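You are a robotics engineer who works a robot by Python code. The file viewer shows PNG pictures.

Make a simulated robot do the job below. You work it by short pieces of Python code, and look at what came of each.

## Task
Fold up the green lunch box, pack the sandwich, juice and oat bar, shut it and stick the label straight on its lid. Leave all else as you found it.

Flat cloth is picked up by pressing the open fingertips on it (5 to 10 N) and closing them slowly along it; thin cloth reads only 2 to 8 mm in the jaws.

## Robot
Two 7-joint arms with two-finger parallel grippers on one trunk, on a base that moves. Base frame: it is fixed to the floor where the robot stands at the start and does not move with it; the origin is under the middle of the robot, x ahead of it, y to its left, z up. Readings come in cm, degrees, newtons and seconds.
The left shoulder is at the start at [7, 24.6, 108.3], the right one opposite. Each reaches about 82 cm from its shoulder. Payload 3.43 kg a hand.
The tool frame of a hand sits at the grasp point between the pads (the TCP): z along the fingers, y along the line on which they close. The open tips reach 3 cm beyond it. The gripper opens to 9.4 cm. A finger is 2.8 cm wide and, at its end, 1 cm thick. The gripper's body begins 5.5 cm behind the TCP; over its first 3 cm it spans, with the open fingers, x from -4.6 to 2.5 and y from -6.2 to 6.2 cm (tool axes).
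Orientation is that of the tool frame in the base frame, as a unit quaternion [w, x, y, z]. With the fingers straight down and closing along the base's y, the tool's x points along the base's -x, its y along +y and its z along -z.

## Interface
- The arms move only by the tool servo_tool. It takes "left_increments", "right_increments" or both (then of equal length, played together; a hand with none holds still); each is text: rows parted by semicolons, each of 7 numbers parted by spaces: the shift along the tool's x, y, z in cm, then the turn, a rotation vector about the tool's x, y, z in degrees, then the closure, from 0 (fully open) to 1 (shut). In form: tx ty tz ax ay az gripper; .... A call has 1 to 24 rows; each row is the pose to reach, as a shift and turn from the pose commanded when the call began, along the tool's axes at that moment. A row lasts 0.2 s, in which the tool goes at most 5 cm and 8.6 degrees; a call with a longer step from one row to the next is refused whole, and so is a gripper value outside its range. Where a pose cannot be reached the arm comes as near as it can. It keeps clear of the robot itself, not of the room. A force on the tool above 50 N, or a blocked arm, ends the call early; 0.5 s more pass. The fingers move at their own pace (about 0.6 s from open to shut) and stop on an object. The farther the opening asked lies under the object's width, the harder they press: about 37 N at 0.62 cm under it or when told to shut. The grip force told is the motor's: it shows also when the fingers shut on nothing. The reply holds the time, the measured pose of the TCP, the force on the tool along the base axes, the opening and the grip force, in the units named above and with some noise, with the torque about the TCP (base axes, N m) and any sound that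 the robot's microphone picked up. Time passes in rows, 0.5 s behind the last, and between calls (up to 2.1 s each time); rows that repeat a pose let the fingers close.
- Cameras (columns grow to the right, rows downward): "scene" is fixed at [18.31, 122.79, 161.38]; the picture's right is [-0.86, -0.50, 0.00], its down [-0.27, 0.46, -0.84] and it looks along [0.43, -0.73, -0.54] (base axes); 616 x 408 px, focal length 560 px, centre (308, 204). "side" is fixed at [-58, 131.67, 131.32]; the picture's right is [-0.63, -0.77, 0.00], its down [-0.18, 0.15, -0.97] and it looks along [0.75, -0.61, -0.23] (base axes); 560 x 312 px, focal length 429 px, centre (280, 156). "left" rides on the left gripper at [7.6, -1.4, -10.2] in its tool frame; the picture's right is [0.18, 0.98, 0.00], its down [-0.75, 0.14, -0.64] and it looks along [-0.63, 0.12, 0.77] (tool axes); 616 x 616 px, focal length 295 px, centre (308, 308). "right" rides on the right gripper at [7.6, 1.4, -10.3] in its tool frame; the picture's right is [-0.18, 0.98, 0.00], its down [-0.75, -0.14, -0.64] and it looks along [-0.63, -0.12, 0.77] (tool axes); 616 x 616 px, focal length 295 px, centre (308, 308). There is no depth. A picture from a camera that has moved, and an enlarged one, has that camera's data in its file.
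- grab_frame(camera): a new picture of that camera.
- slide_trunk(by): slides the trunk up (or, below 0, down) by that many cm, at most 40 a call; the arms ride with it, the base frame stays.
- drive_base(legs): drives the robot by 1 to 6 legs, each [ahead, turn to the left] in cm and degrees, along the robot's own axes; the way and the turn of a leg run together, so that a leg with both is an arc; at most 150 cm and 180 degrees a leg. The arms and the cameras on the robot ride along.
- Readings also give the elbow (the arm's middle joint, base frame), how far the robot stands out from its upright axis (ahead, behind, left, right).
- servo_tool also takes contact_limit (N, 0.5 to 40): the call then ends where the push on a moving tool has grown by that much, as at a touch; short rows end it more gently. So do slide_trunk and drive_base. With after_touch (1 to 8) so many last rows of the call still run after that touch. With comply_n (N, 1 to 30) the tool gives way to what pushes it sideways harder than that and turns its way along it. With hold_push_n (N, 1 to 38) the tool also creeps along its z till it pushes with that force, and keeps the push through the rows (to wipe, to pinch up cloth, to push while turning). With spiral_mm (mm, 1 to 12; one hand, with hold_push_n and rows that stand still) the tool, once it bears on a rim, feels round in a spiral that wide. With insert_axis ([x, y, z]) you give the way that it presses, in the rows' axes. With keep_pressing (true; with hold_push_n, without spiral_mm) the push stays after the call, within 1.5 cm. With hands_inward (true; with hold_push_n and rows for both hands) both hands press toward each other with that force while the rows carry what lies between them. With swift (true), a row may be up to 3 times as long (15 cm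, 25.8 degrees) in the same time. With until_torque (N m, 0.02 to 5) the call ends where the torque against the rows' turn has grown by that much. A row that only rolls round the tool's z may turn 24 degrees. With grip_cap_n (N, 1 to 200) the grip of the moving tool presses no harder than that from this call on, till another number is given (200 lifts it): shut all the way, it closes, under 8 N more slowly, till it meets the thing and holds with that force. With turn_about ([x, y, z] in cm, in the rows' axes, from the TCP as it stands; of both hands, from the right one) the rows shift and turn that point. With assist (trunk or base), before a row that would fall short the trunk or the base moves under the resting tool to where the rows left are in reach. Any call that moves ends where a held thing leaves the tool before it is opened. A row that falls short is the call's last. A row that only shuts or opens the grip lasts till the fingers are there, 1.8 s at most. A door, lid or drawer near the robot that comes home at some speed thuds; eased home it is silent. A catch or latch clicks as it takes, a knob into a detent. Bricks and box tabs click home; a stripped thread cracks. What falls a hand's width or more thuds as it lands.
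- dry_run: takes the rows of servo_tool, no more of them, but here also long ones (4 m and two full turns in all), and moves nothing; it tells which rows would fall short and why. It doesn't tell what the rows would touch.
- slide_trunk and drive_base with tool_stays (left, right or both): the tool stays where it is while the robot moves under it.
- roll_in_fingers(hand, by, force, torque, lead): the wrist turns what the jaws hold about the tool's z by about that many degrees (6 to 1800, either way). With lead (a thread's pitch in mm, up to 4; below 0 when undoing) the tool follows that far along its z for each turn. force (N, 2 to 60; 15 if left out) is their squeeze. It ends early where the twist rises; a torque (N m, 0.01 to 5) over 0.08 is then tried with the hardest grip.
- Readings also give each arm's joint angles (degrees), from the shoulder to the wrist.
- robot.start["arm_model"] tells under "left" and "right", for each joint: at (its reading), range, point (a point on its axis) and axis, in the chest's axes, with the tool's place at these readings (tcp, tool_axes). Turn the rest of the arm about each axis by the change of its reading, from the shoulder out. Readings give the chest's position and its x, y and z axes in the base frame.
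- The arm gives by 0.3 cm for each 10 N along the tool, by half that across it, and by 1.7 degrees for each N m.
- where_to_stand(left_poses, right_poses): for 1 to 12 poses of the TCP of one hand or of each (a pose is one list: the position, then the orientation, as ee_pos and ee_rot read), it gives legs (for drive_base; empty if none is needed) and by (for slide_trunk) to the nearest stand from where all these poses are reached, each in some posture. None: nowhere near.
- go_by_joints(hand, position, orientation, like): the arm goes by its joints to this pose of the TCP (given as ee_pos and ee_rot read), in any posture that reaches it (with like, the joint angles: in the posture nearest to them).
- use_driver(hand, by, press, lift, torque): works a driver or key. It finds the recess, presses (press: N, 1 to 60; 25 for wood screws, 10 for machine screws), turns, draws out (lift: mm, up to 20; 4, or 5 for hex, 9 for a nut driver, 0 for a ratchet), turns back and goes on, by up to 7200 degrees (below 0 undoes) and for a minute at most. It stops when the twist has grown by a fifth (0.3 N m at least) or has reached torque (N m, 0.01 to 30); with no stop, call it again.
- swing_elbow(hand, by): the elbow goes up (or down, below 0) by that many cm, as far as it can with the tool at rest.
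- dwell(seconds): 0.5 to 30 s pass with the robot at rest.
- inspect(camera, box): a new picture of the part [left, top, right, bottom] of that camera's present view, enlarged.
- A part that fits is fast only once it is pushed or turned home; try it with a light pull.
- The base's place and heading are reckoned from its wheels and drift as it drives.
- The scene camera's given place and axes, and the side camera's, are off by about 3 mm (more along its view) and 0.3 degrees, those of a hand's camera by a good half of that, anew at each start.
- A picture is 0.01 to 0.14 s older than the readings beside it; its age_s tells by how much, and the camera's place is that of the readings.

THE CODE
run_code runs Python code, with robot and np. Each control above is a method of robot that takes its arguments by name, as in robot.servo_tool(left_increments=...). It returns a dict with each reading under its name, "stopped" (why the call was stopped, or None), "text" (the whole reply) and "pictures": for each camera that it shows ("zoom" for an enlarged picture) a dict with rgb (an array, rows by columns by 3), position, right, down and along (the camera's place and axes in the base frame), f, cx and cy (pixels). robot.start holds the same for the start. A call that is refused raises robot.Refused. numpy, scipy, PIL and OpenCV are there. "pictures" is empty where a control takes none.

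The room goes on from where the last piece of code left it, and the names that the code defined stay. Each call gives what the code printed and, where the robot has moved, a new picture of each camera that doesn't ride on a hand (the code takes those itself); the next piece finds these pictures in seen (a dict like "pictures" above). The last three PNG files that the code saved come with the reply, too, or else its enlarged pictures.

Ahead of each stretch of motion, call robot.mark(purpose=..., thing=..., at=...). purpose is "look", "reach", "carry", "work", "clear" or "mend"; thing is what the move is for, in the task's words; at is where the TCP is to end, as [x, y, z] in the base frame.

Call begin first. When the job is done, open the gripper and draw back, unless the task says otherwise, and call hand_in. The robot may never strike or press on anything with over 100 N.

Request:
begin()

```text
The code runs in /workdir/runs/start0.
time: 0.0
left_ee_pos: [54.06, 5.3, 104.15]
left_ee_rot: [-0.001, 0.001, 1.0, 0.0]
left_force: [-0.3, 0.6, -0.8]
left_moment: [-0.02, 0.02, 0.0]
left_opening: 9.41
left_finger_force: 0.2
left_joint angles: [146.7, -6.4, 25.7, 75.5, 15.4, -85.4, 52.7]
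left_elbow: [25.02, 20.16, 130.83]
right_ee_pos: [40.15, -28.38, 93.77]
right_ee_rot: [0.0, -0.001, 1.0, 0.0]
right_force: [-1.0, -0.1, -0.9]
right_moment: [-0.02, -0.01, 0.02]
right_opening: 9.4
right_finger_force: 0.1
right_joint angles: [169.1, 22.9, 1.3, 126.5, -17.6, -54.6, 34.4]
right_elbow: [14.79, -35.8, 133.89]
trunk travel left (down, up): [-66.3, 17.7]
robot x, y, heading: [-0.11, -0.11, 0.1]
stands out: [60.1, 27.2, 30.9, 42.6]
chest position: [0.04, 0.0, 108.28]
chest axes: [[1.0, 0.0, -0.0001], [0.0, 1.0, 0.0001], [0.0001, -0.0001, 1.0]]
at 0 s; pictures: scene, side
```

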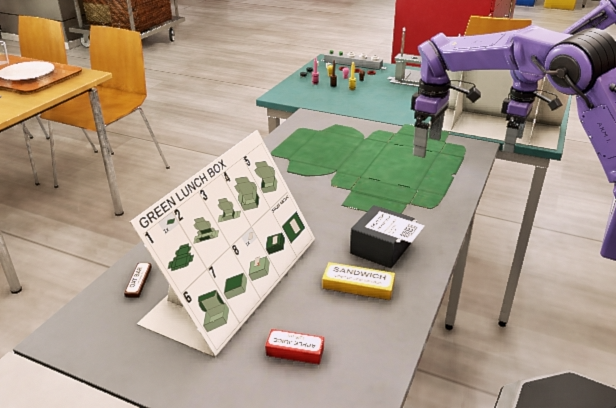

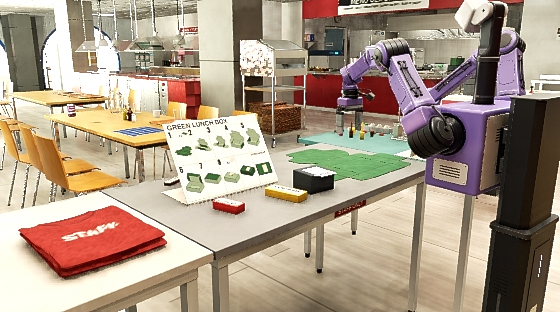

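```python
from PIL import Image
import json
print(robot.start.keys())
print(robot.start["arm_model"])
def save(p,name):
    Image.fromarray(np.asarray(p['rgb']).astype(np.uint8)).save(name)
r=robot.inspect(camera="scene",box=[125,125,325,365]); save(r['pictures']['zoom'],'a.png'); print(r['pictures']['zoom']['rgb'].shape)
r=robot.inspect(camera="side",box=[160,105,285,210]); save(r['pictures']['zoom'],'b.png')
r=robot.inspect(camera="scene",box=[260,105,480,255]); save(r['pictures']['zoom'],'c.png')
print(r['text'])
```

```text
dict_keys(['stopped', 'text', 'time', 'left_ee_pos', 'left_ee_rot', 'left_force', 'left_moment', 'left_opening', 'left_finger_force', 'left_joint angles', 'left_elbow', 'right_ee_pos', 'right_ee_rot', 'right_force', 'right_moment', 'right_opening', 'right_finger_force', 'right_joint angles', 'right_elbow', 'trunk travel left (down, up)', 'robot x, y, heading', 'stands out', 'chest position', 'chest axes', 'pictures', 'arm_model'])
{'left': {'at': [146.67, -6.41, 25.72, 75.48, 15.42, -85.37, 52.68], 'range': [[-66.0, 170.0], [-23.0, 147.0], [-147.0, 147.0], [2.0, 144.0], [-164.0, 164.0], [-164.0, 164.0], [-172.0, 172.0]], 'point': [[6.99, 17.72, 0.01], [6.99, 24.64, 0.01], [11.73, 23.67, 7.22], [24.95, 20.13, 22.46], [34.96, 15.36, 21.92], [54.06, 5.23, 14.87], [54.07, 5.23, 9.37]], 'axis': [[0.0, -1.0, 0.0001], [-0.8356, 0.0001, 0.5493], [-0.5459, 0.1115, -0.8304], [0.4179, 0.8953, -0.1545], [-0.8398, 0.4455, 0.3101], [-0.6891, -0.5244, 0.5], [-0.0005, 0.0004, 1.0]], 'slides': [False, False, False, False, False, False, False], 'tcp': [54.07, 5.22, -4.13], 'tool_axes': [[-1.0, 0.0005, -0.0005], [0.0005, 1.0, -0.0004], [0.0005, -0.0004, -1.0]]}, 'right': {'at': [169.06, 22.92, 1.3, 126.54, -17.64, -54.58, 34.37], 'range': [[-66.0, 170.0], [-23.0, 147.0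], [-147.0, 147.0], [2.0, 144.0], [-164.0, 164.0], [-164.0, 164.0], [-172.0, 172.0]], 'point': [[6.99, -17.7, 0.01], [6.99, -24.62, 0.01], [8.5, -28.0, 7.87], [14.96, -35.83, 25.66], [24.45, -34.06, 20.18], [40.06, -28.4, 4.62], [40.07, -28.41, -0.88]], 'axis': [[0.0, -1.0, 0.0001], [0.9819, 0.0, -0.1896], [0.1747, -0.3893, 0.9044], [0.0516, 0.9209, 0.3865], [0.686, 0.2486, -0.6839], [0.4909, -0.7144, -0.4986], [0.0017, -0.001, -1.0]], 'slides': [False, False, False, False, False, False, False], 'tcp': [40.09, -28.42, -14.38], 'tool_axes': [[-1.0, -0.0017, -0.0017], [-0.0017, 1.0, -0.001], [0.0017, -0.001, -1.0]]}}
(408, 616, 3)
2.72 times; it has an f, cx and cy of its own
at 0 s; pictures: a.png, b.png, c.png
```

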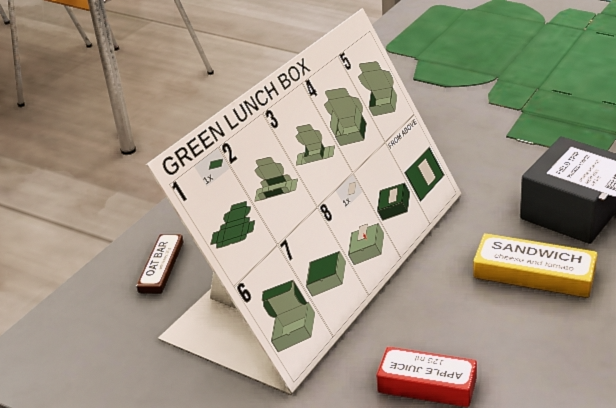

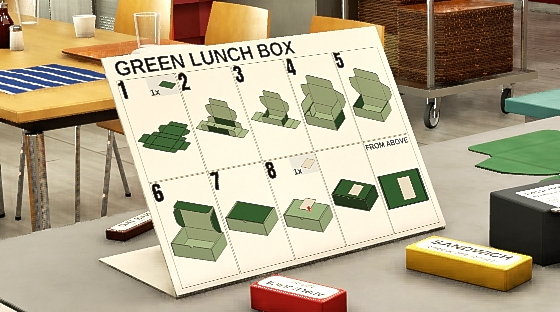

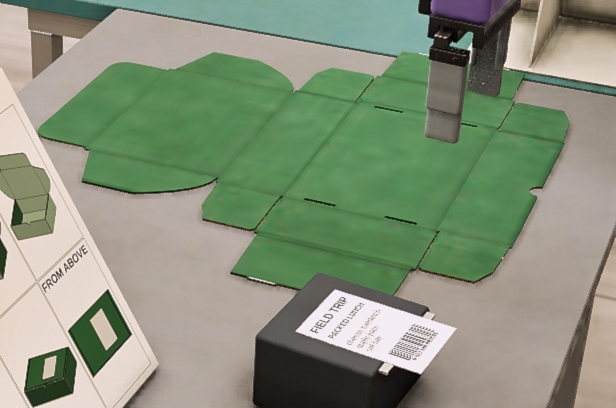

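```python
r=robot.inspect(camera="side",box=[178,118,232,168]); save(r['pictures']['zoom'],'a.png'); print(r['text'])
r=robot.inspect(camera="side",box=[220,112,274,162]); save(r['pictures']['zoom'],'b.png')
r=robot.inspect(camera="side",box=[188,155,278,200]); save(r['pictures']['zoom'],'c.png')
```

```text
6.24 times; it has an f, cx and cy of its own
at 0 s; pictures: a.png, b.png, c.png
```

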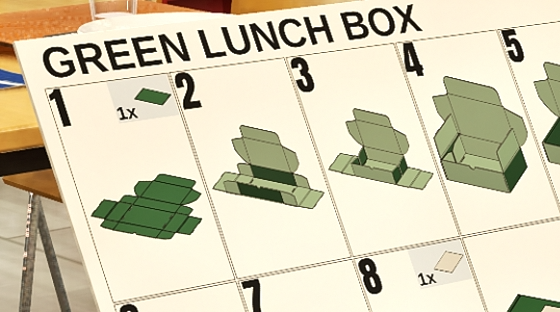

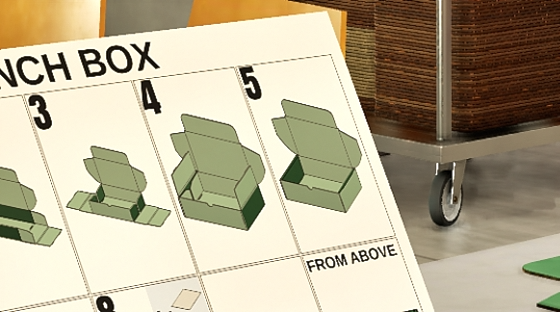

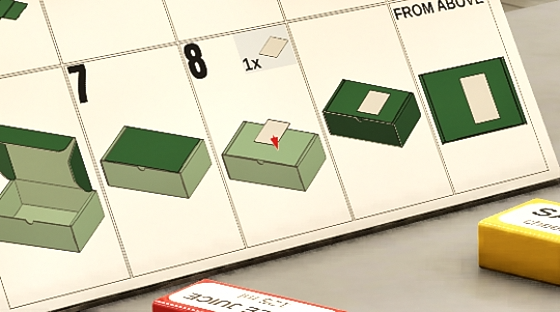

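```python
L0=robot.grab_frame(camera="left")['pictures']['left']; save(L0,'a.png')
R0=robot.grab_frame(camera="right")['pictures']['right']; save(R0,'b.png')
S0=robot.grab_frame(camera="scene")['pictures']['scene']
D0=robot.grab_frame(camera="side")['pictures']['side']
for p in (L0,R0,S0,D0): print({k:v for k,v in p.items() if k!='rgb'})
```

```text
{'position': array([ 46.51,   3.78, 114.31]), 'right': array([-1.844e-01,  9.829e-01, -3.000e-04]), 'down': array([0.7526, 0.1413, 0.6431]), 'along': array([ 0.6321,  0.1183, -0.7658]), 'f': 294.8, 'cx': 308.0, 'cy': 308.0, 'age_s': 0.108}
{'position': array([ 32.44, -27.12, 104.11]), 'right': array([1.831e-01, 9.831e-01, 7.000e-04]), 'down': array([ 0.7517, -0.1405,  0.6444]), 'along': array([ 0.6336, -0.1174, -0.7647]), 'f': 294.8, 'cx': 308.0, 'cy': 308.0, 'age_s': 0.098}
{'position': array([ 18.31, 122.79, 161.38]), 'right': array([-0.8636, -0.5042,  0.    ]), 'down': array([-0.2707,  0.4637, -0.8436]), 'along': array([ 0.4254, -0.7285, -0.5369]), 'f': 560.5, 'cx': 308.0, 'cy': 204.0, 'age_s': 0.119}
{'position': array([-58.  , 131.67, 131.32]), 'right': array([-0.6321, -0.7749,  0.    ]), 'down': array([-0.1803,  0.147 , -0.9726]), 'along': array([ 0.7536, -0.6148, -0.2326]), 'f': 428.6, 'cx': 280.0, 'cy': 156.0, 'age_s': 0.088}
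at 0 s; pictures: a.png, b.png
```

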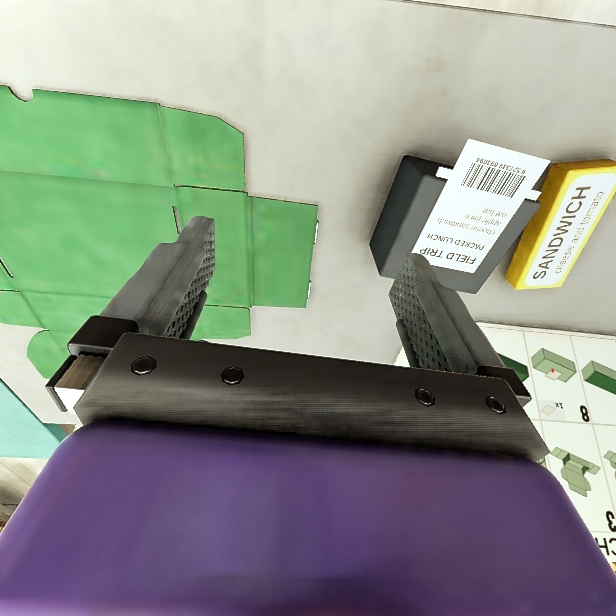

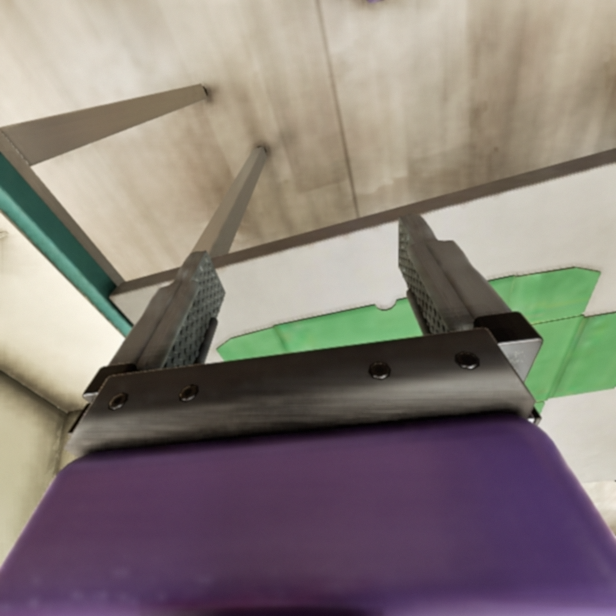

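```python
import cv2
def ray(p,u,v):
    d=np.array(p['along'])+np.array(p['right'])*(u-p['cx'])/p['f']+np.array(p['down'])*(v-p['cy'])/p['f']
    return np.array(p['position'],float),d/np.linalg.norm(d)
def onz(p,u,v,z):
    o,d=ray(p,u,v); return o+d*(z-o[2])/d[2]
def proj(p,X):
    q=np.array(X,float)-np.array(p['position']); w=q@np.array(p['along'])
    return np.stack([p['cx']+p['f']*(q@np.array(p['right']))/w,p['cy']+p['f']*(q@np.array(p['down']))/w],-1)
def tri(*obs):
    A=np.zeros((3,3));b=np.zeros(3);rs=[]
    for p,u,v in obs:
        o,d=ray(p,u,v);M=np.eye(3)-np.outer(d,d);A+=M;b+=M@o;rs.append((o,M))
    X=np.linalg.solve(A,b)
    return X,[float(np.linalg.norm(M@(X-o))) for o,M in rs]
def zoom(cam,box,name=None):
    p=robot.inspect(camera=cam,box=box)['pictures']['zoom']
    if name: save(p,name)
    return p
np.set_printoptions(precision=2,suppress=True,linewidth=150)
ZL1=zoom('left',[130,80,350,345],'a.png')
ZS1=zoom('scene',[325,160,450,225],'b.png')
ZL2=zoom('left',[360,110,616,310],'c.png')
print({k:v for k,v in ZL1.items() if k!='rgb'})
```

```text
{'position': array([ 46.51,   3.78, 114.31]), 'right': array([-0.18,  0.98, -0.  ]), 'down': array([0.75, 0.14, 0.64]), 'along': array([ 0.63,  0.12, -0.77]), 'f': 685.3, 'cx': 466.1, 'cy': 530.0, 'age_s': 0.108}
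at 0 s; pictures: a.png, b.png, c.png
```

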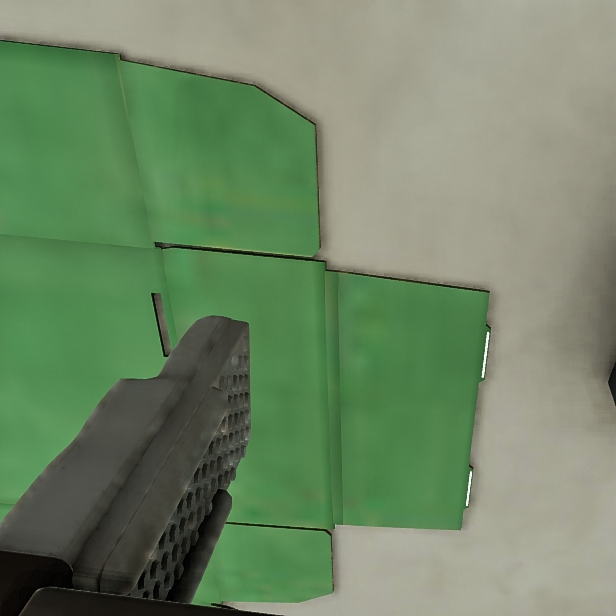

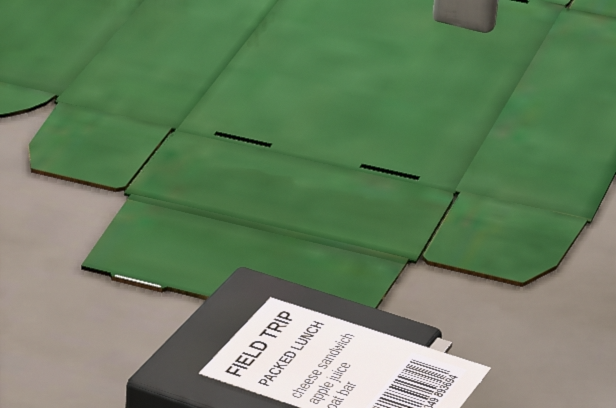

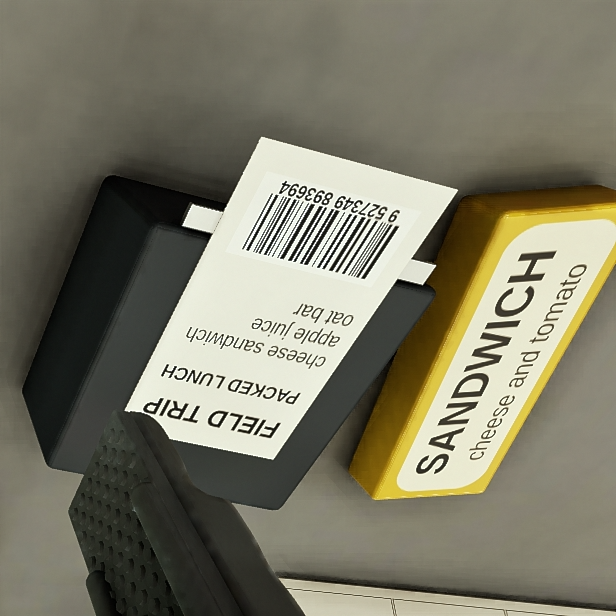

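```python
pairs=[((ZL1,255,85),(ZS1,557,265)),((ZL1,316,124),(ZS1,524,284)),((ZL1,120,56),(ZS1,589,221)),((ZL1,461,529),(ZS1,81,267)),((ZL1,157,244),(ZS1,457,193)),((ZL1,157,293),(ZS1,419,177)),((ZL1,326,262),(ZS1,415,262)),
((ZL2,457,190),(ZS1,490,366)),]
for a,b in pairs: print(*tri(a,b))
print(*tri((ZL2,261,137),(ZS1,490,366)))
print(*tri((ZL2,273,459),(ZS1,199,374)))
```

```text
[52.14 -4.12 80.52] [0.08417575962620986, 0.08417575962620621]
[53.11 -1.58 80.41] [0.10179666396861166, 0.1017966639686143]
[52.16 -9.55 80.43] [0.07871162838132482, 0.0787116283813327]
[74.55  8.7  80.25] [0.03609550841607346, 0.03609550841606219]
[59.62 -8.82 80.38] [0.04804005649373369, 0.04804005649373623]
[61.98 -8.96 80.65] [0.0279033672111883, 0.02790336721119828]
[59.   -0.83 80.33] [0.05377066269246877, 0.053770662692474186]
[48.13 21.88 91.04] [0.6494040623826763, 0.6494040623826893]
[48.84 17.19 87.7 ] [0.017195924244546447, 0.017195924244547852]
[60.41 24.49 87.57] [0.013134867594558466, 0.013134867594546943]
at 0 s; pictures: none, as the robot has not moved
```

```python
def ortho(p,z,xr,yr,s=15,grid=5,name=None):
    # image: up = +x, left = +y
    xs=np.arange(xr[1],xr[0],-1/s); ys=np.arange(yr[1],yr[0],-1/s)
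    X,Y=np.meshgrid(xs,ys,indexing='ij')
    P=np.stack([X,Y,np.full_like(X,z)],-1)
    uv=proj(p,P).astype(np.float32)
    im=cv2.remap(np.asarray(p['rgb']).astype(np.uint8),uv[...,0]-0.5,uv[...,1]-0.5,cv2.INTER_CUBIC)
    im=np.ascontiguousarray(im)
    if grid:
        ov=im.copy()
        for x in np.arange(np.ceil(xr[0]/grid)*grid,xr[1],grid):
            r=int(round((xr[1]-x)*s)); cv2.line(ov,(0,r),(im.shape[1],r),(255,255,0),1); cv2.putText(im,'%g'%x,(2,r-2),0,0.4,(255,0,0),1); cv2.putText(ov,'%g'%x,(2,r-2),0,0.4,(255,0,0),1)
        for y in np.arange(np.ceil(yr[0]/grid)*grid,yr[1],grid):
            c=int(round((yr[1]-y)*s)); cv2.line(ov,(c,0),(c,im.shape[0]),(255,255,0),1); cv2.putText(im,'%g'%y,(c+2,12),0,0.4,(255,0,0),1); cv2.putText(ov,'%g'%y,(c+2,12),0,0.4,(255,0,0),1)
        im=cv2.addWeighted(im,0.75,ov,0.25,0)
    if name: Image.fromarray(im).save(name)
    return im
ZS2=zoom('scene',[265,115,475,225])
ortho(ZS2,80.4,(42,102),(-50,15),s=15,name='a.png')
ortho(S0,80.4,(35,115),(-55,85),s=7,grid=10,name='b.png')
ortho(L0,80.4,(42,102),(-50,15),s=15,name='c.png');
```

```text
at 0 s; pictures: a.png, b.png, c.png
```

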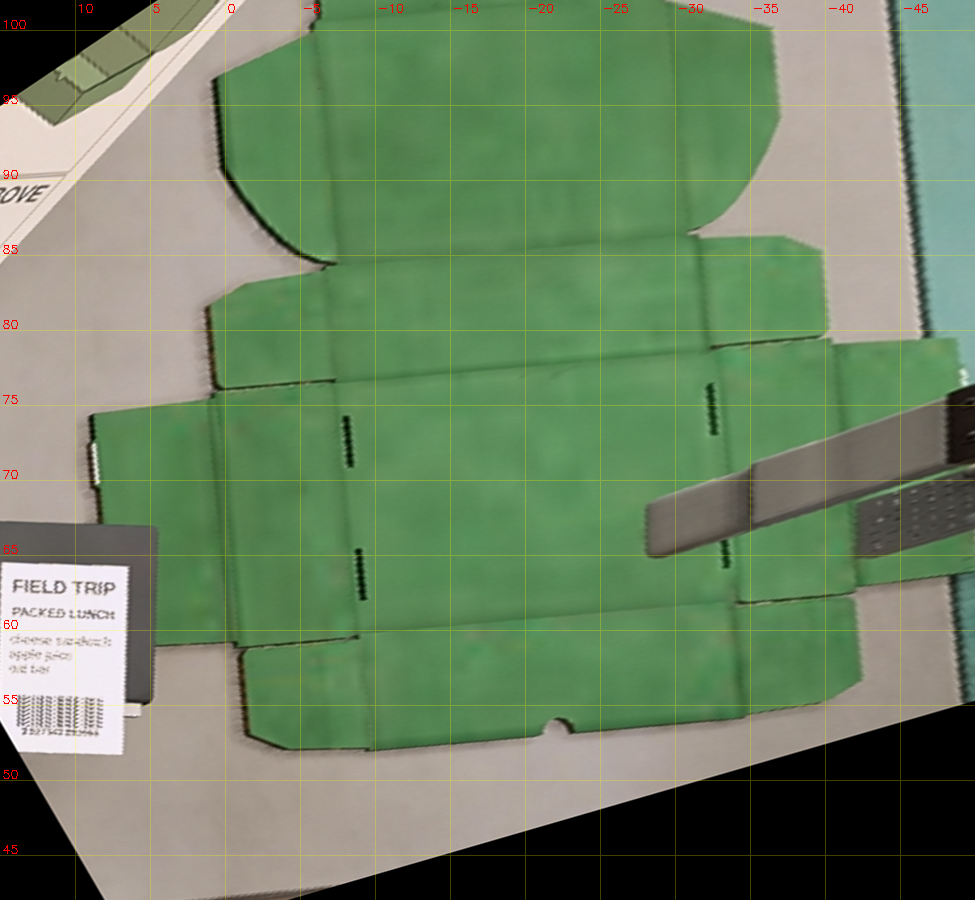

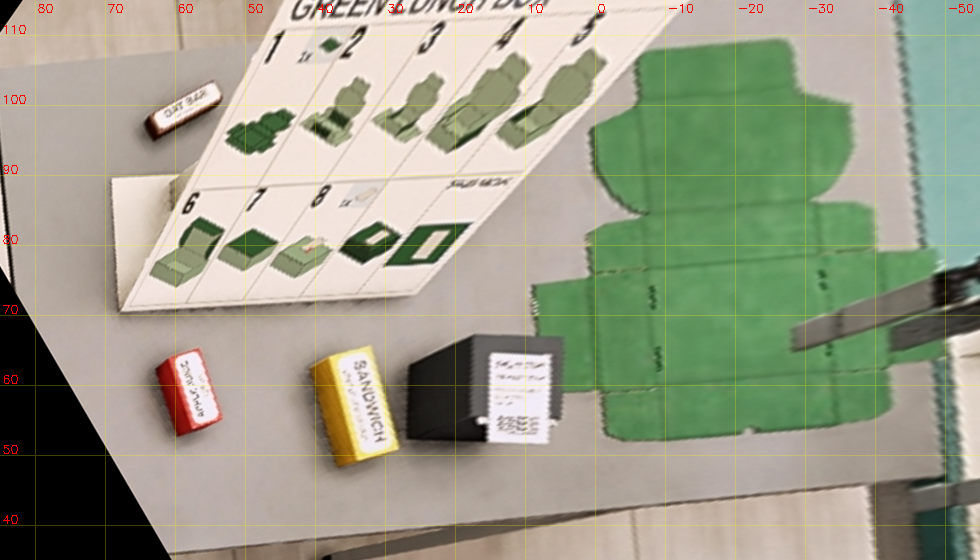

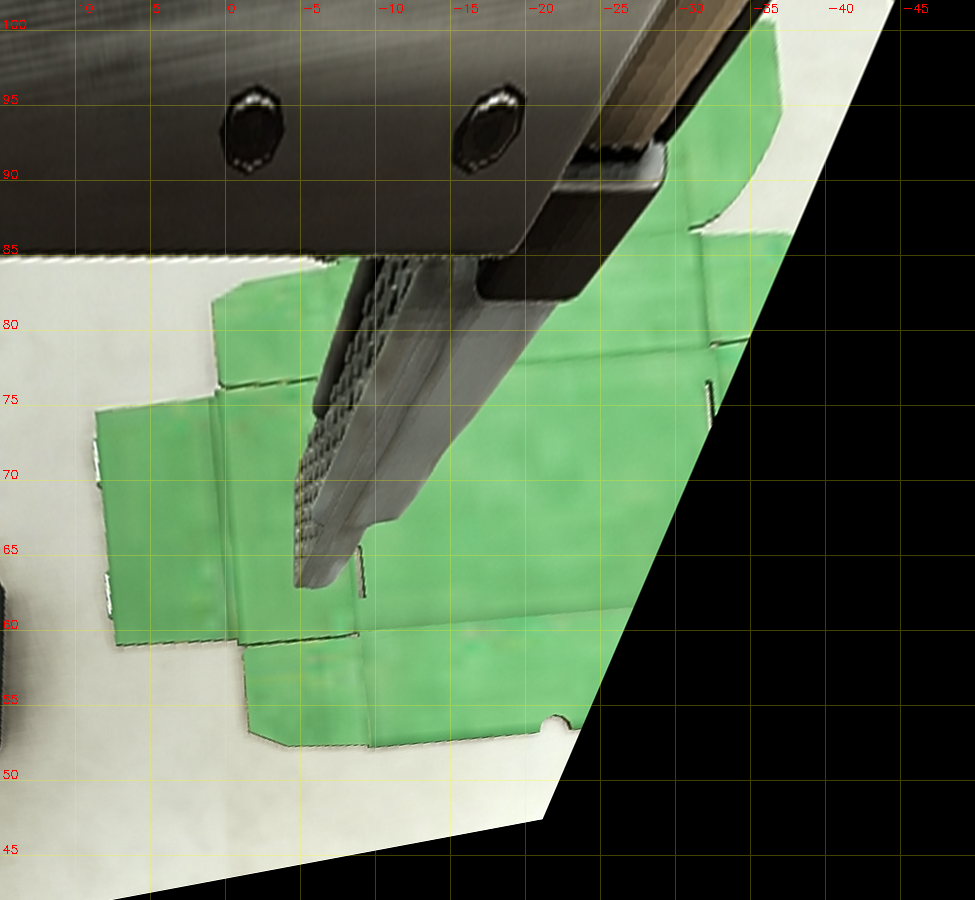

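```python
# board corners
ZB=zoom('side',[160,105,285,210]); ZB2=zoom('scene',[125,125,325,365])
c=[tri((ZB,101,58),(ZB2,147,163)),tri((ZB,376,25),(ZB2,362,9)),tri((ZB,446,227),(ZB2,461,217)),tri((ZB,178,296),(ZB2,292,392))]
for k in c: print(*k)
C=np.array([k[0] for k in c])
def rect(p,u0,u1,v0,v1,W=1000):
    eu=C[1]-C[0]; ev=C[3]-C[0]
    H=int(W*(v1-v0)*np.linalg.norm(ev)/((u1-u0)*np.linalg.norm(eu)))
    U,V=np.meshgrid(np.linspace(u0,u1,W),np.linspace(v0,v1,H))
    P=C[0]+U[...,None]*eu+V[...,None]*ev
    uv=proj(p,P).astype(np.float32)
    return cv2.remap(np.asarray(p['rgb']).astype(np.uint8),uv[...,0],uv[...,1],cv2.INTER_CUBIC)
def rz(cam,base,u0,u1,v0,v1,W=500):
    eu=C[1]-C[0]; ev=C[3]-C[0]
    P=np.array([C[0]+u*eu+v*ev for u in(u0,u1) for v in (v0,v1)])
    uv=proj(base,P); b=[*np.floor(uv.min(0)-1),*np.ceil(uv.max(0)+1)]
    return rect(zoom(cam,[int(x) for x in b]),u0,u1,v0,v1,W)
ims=[rz('side',D0,0.01+0.195*i,0.01+0.195*(i+1),0.12,0.55,400) for i in range(5)]
h=min(i.shape[0] for i in ims); Image.fromarray(np.hstack([i[:h] for i in ims])).save('a.png')
ims=[rz('side',D0,0.01+0.195*i,0.01+0.195*(i+1),0.52,0.97,400) for i in range(5)]
h=min(i.shape[0] for i in ims); Image.fromarray(np.hstack([i[:h] for i in ims])).save('b.png')
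```

```text
[ 85.55  68.75 106.69] [0.07097412875330551, 0.07097412875330769]
[ 87.92  26.6  106.59] [0.30988105567582847, 0.3098810556758249]
[69.93 29.43 80.92] [1.2636797844216774, 1.2636797844216683]
[70.57 67.77 80.54] [0.06279779876599184, 0.06279779876598418]
at 0 s; pictures: a.png, b.png
```

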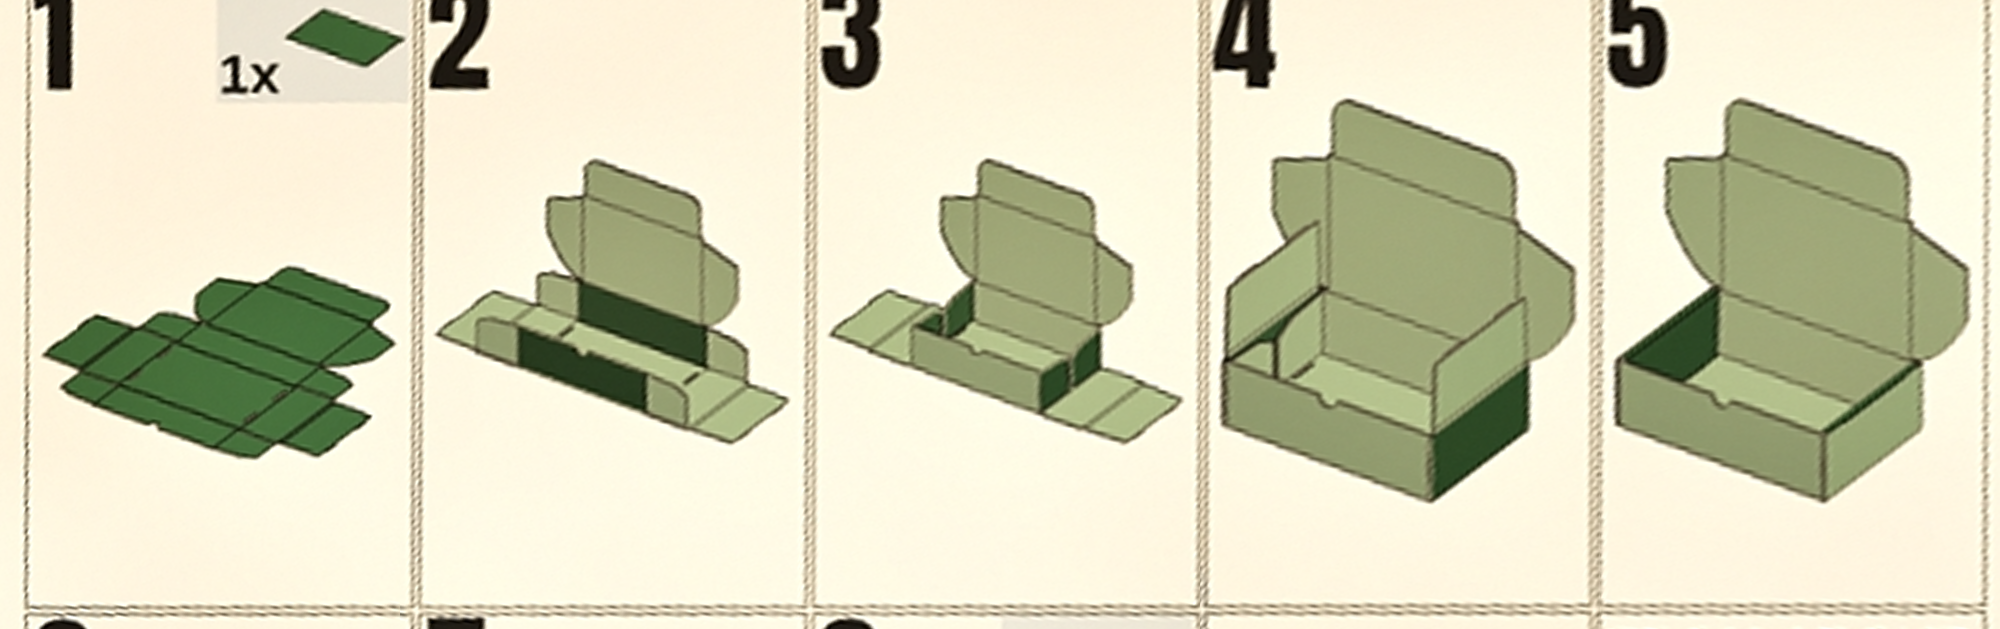

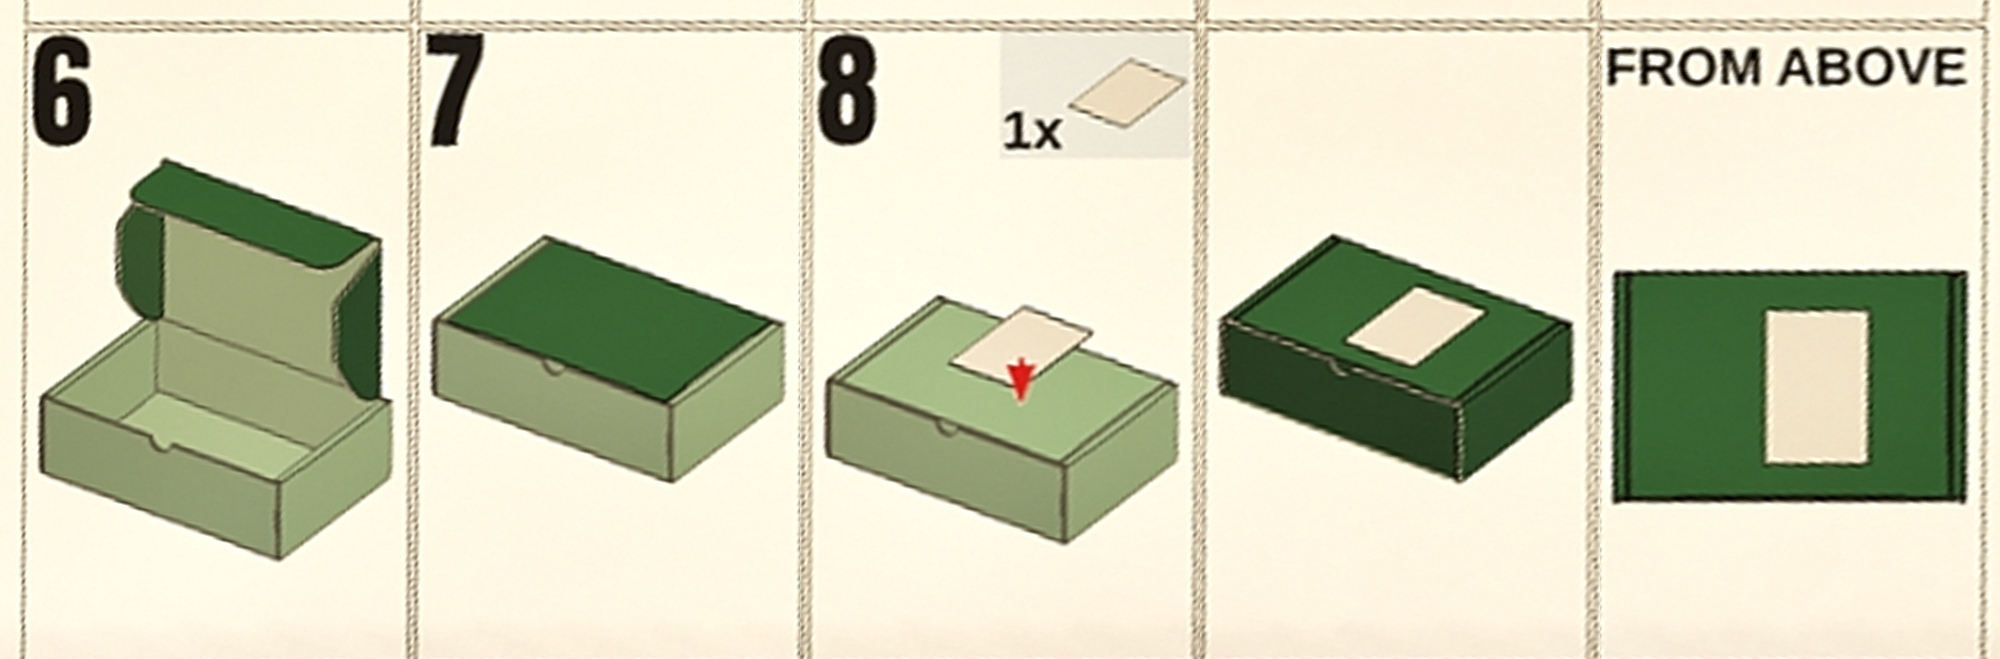

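```python
zoom('scene',[400,100,450,165],'a.png')
ZF=zoom('side',[255,130,435,215],'b.png')
ZT=zoom('scene',[400,100,616,408],'c.png')
for uv in [(110,296),(616,150),(133,325)]: print('table top from right cam',onz(R0,*uv,80.2))
for uv in [(205,92),(263,151)]: print('leg feet',onz(R0,*uv,0))
for uv in [(449,327),(503,324)]: print('leg feet scene',onz(S0,*uv,0))
for uv in [(499,143),(402,405),(301,109),(14,351)]: print('table scene',onz(S0,*uv,80.2))
```

```text
table top from right cam [ 46.94 -50.44  80.2 ]
table top from right cam [41.54 -5.89 80.2 ]
table top from right cam [ 51.1  -50.41  80.2 ]
leg feet [ 34.03 -57.24   0.  ]
leg feet [ 51.73 -45.22   0.  ]
leg feet scene [ 51.56 -45.64   0.  ]
leg feet scene [ 33.38 -58.19   0.  ]
table scene [ 47.6  -50.62  80.2 ]
table scene [36.06 60.24 80.2 ]
table scene [117.66 -42.24  80.2 ]
table scene [104.76  86.12  80.2 ]
at 0 s; pictures: a.png, b.png, c.png
```

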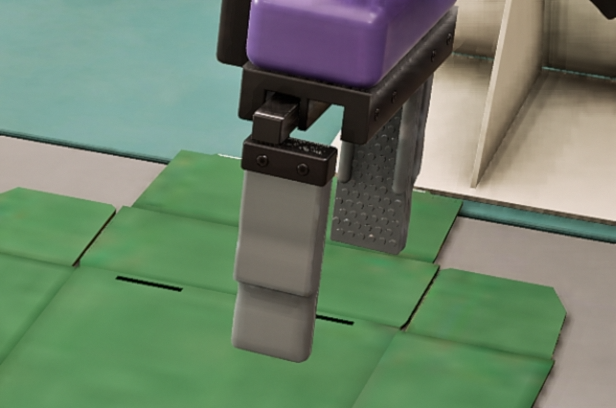

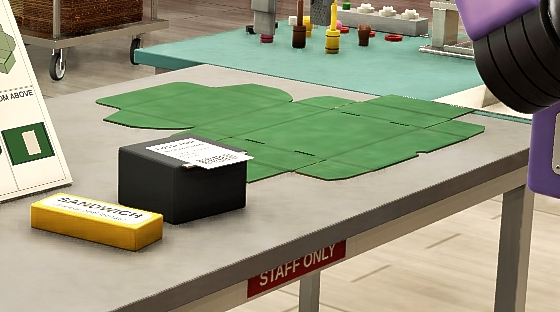

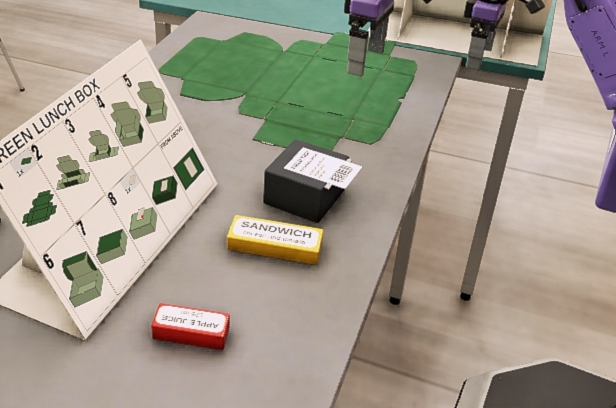

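```python
ZA=zoom('scene',[400,0,616,170],'a.png')
ZA2=zoom('side',[330,70,470,180],'b.png')
ZA3=zoom('scene',[470,340,616,408],'c.png')
```

```text
at 0 s; pictures: a.png, b.png, c.png
```

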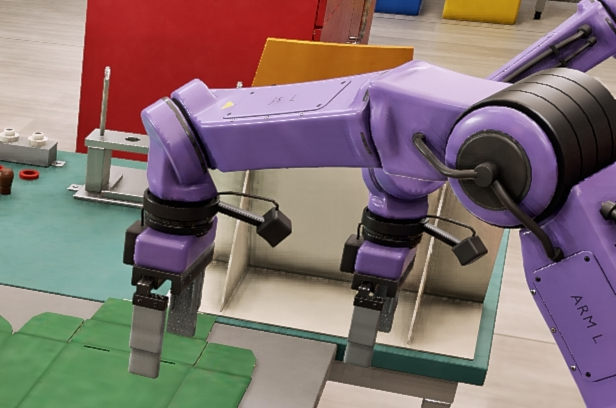

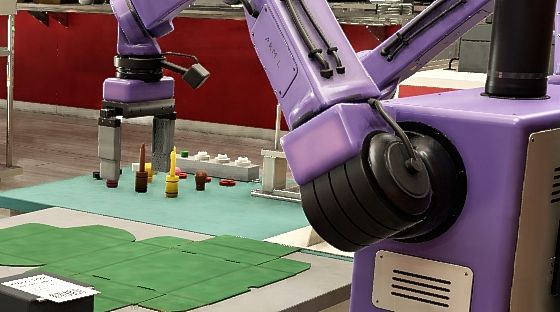

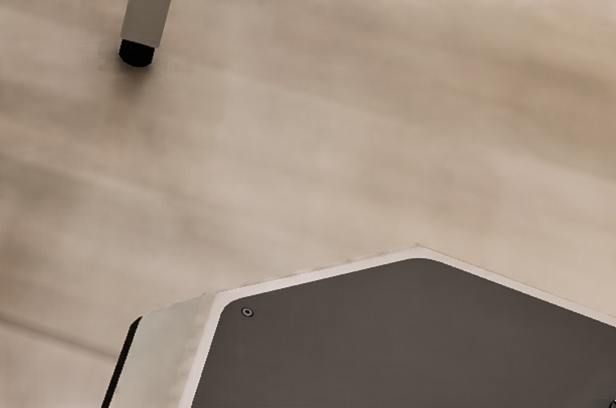

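```python
for z in (15,20,25,30,35):
    print(z,[onz(ZA3,*uv,z) for uv in [(420,247),(218,292),(140,317),(616,320),(102,408)]])
for z in (76,78,80.2):
    print('teal corner',z,onz(ZA,487,368,z),onz(ZA,473,358,z),onz(ZA,221,313,z),onz(ZA,490,300,z), onz(ZA,250,262,z))
print(tri((ZA2,104,178),(S0,316,82)))
print(tri((ZA2,142,191),(S0,333,86)),tri((ZA2,172,195),(S0,352,88)))
# trunk front-left corner
print([ (proj(D0,[x,y,z])) for x,y,z in [(10,15,113),(10,15,88),(15,15,88),(12,12,90)]])
for y in (10,13,15,17):
    o,d=ray(D0,424,182); print(o+d*(y-o[1])/d[1]); o,d=ray(D0,484,196); print(o+d*(y-o[1])/d[1]); o,d=ray(D0,486,113); print(o+d*(y-o[1])/d[1])
```

```text
15 [array([  7.57, -31.05,  15.  ]), array([ 20.3 , -18.51,  15.  ]), array([ 24.9 , -13.07,  15.  ]), array([ -6.48, -31.07,  15.  ]), array([25.25, -3.34, 15.  ])]
20 [array([  7.94, -25.79,  20.  ]), array([ 20.24, -13.68,  20.  ]), array([24.68, -8.43, 20.  ]), array([ -5.63, -25.81,  20.  ]), array([25.01,  0.97, 20.  ])]
25 [array([  8.31, -20.54,  25.  ]), array([20.17, -8.85, 25.  ]), array([24.45, -3.79, 25.  ]), array([ -4.79, -20.56,  25.  ]), array([24.78,  5.27, 25.  ])]
30 [array([  8.67, -15.28,  30.  ]), array([20.1 , -4.03, 30.  ]), array([24.23,  0.85, 30.  ]), array([ -3.94, -15.3 ,  30.  ]), array([24.54,  9.58, 30.  ])]
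35 [array([  9.04, -10.03,  35.  ]), array([20.03,  0.8 , 35.  ]), array([24.  ,  5.49, 35.  ]), array([ -3.09, -10.05,  35.  ]), array([24.3 , 13.89, 35.  ])]
teal corner 76 [ 29.08 -62.4   76.  ] [ 31.3  -64.62  76.  ] [ 66.39 -61.21  76.  ] [ 32.59 -86.31  76.  ] [ 68.48 -82.3   76.  ]
teal corner 78 [ 28.83 -58.06  78.  ] [ 31.   -60.23  78.  ] [ 65.26 -56.9   78.  ] [ 32.25 -81.41  78.  ] [ 67.3 -77.5  78. ]
teal corner 80.2 [ 28.55 -53.29  80.2 ] [ 30.66 -55.4   80.2 ] [ 64.02 -52.16  80.2 ] [ 31.88 -76.02  80.2 ] [ 66.01 -72.21  80.2 ]
(array([122.57, -62.08,  83.37]), [0.05445739671846225, 0.054457396718463696])
(array([119.42, -70.88,  79.68]), [0.2993076728577124, 0.299307672857699]) (array([111.21, -71.47,  80.07]), [0.1457018027749423, 0.14570180277497435])
[array([439.75, 116.95]), array([432.77, 196.98]), array([418.66, 193.03]), array([432.87, 187.45])]
[16.48 10.   90.36]
[-3.32 10.   90.75]
[ -1.19  10.   114.92]
[14.65 13.   91.37]
[-4.67 13.   91.76]
[ -2.59  13.   115.33]
[13.42 15.   92.05]
[-5.56 15.   92.42]
[ -3.52  15.   115.6 ]
[12.2  17.   92.72]
[-6.46 17.   93.09]
[ -4.45  17.   115.87]
at 0 s; pictures: none, as the robot has not moved
```

```python
from scipy.spatial.transform import Rotation as Rot
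ZTAB=80.15
class Fr:
    def __init__(s,x,y,a,z=None): s.x,s.y,s.a=x,y,a; s.z=ZTAB if z is None else z
    @property
    def R(s): return Rot.from_euler('z',s.a,degrees=True).as_matrix()
    def W(s,p): return np.array(p,float)@s.R.T+[s.x,s.y,s.z]
    def B(s,P): return (np.array(P,float)-[s.x,s.y,s.z])@s.R
B=Fr(69.25,-20.7,5.0)
def orthoB(p,z,ur,vr,s=15,grid=5,name=None,F=None):
    F=F or B
    us=np.arange(ur[1],ur[0],-1/s); vs=np.arange(vr[1],vr[0],-1/s)
    U,V=np.meshgrid(us,vs,indexing='ij')
    uv=proj(p,F.W(np.stack([U,V,np.full_like(U,z)],-1))).astype(np.float32)
    im=np.ascontiguousarray(cv2.remap(np.asarray(p['rgb']).astype(np.uint8),uv[...,0]-0.5,uv[...,1]-0.5,cv2.INTER_CUBIC))
    if grid:
        ov=im.copy()
        for x in np.arange(np.ceil(ur[0]/grid)*grid,ur[1],grid):
            r=int(round((ur[1]-x)*s)); cv2.line(ov,(0,r),(im.shape[1],r),(255,255,0),1)
            for I in(im,ov): cv2.putText(I,'%g'%x,(2,r-2),0,0.4,(255,0,0),1)
        for y in np.arange(np.ceil(vr[0]/grid)*grid,vr[1],grid):
            c=int(round((vr[1]-y)*s)); cv2.line(ov,(c,0),(c,im.shape[0]),(255,255,0),1)
            for I in(im,ov): cv2.putText(I,'%g'%y,(c+2,12),0,0.4,(255,0,0),1)
        im=cv2.addWeighted(im,0.75,ov,0.25,0)
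    if name: Image.fromarray(im).save(name)
    return im
ZL3=zoom('left',[0,70,330,400])
orthoB(ZL3,0.25,(-20,20),(-16,34),s=25,name='a.png')
orthoB(ZS2,0.25,(-20,44),(-33,33),s=18,name='b.png')
ZR1=zoom('right',[200,200,616,440])
orthoB(ZR1,0.25,(-28,12),(-33,33),s=18,name='c.png');
```

```text
at 0 s; pictures: a.png, b.png, c.png
```

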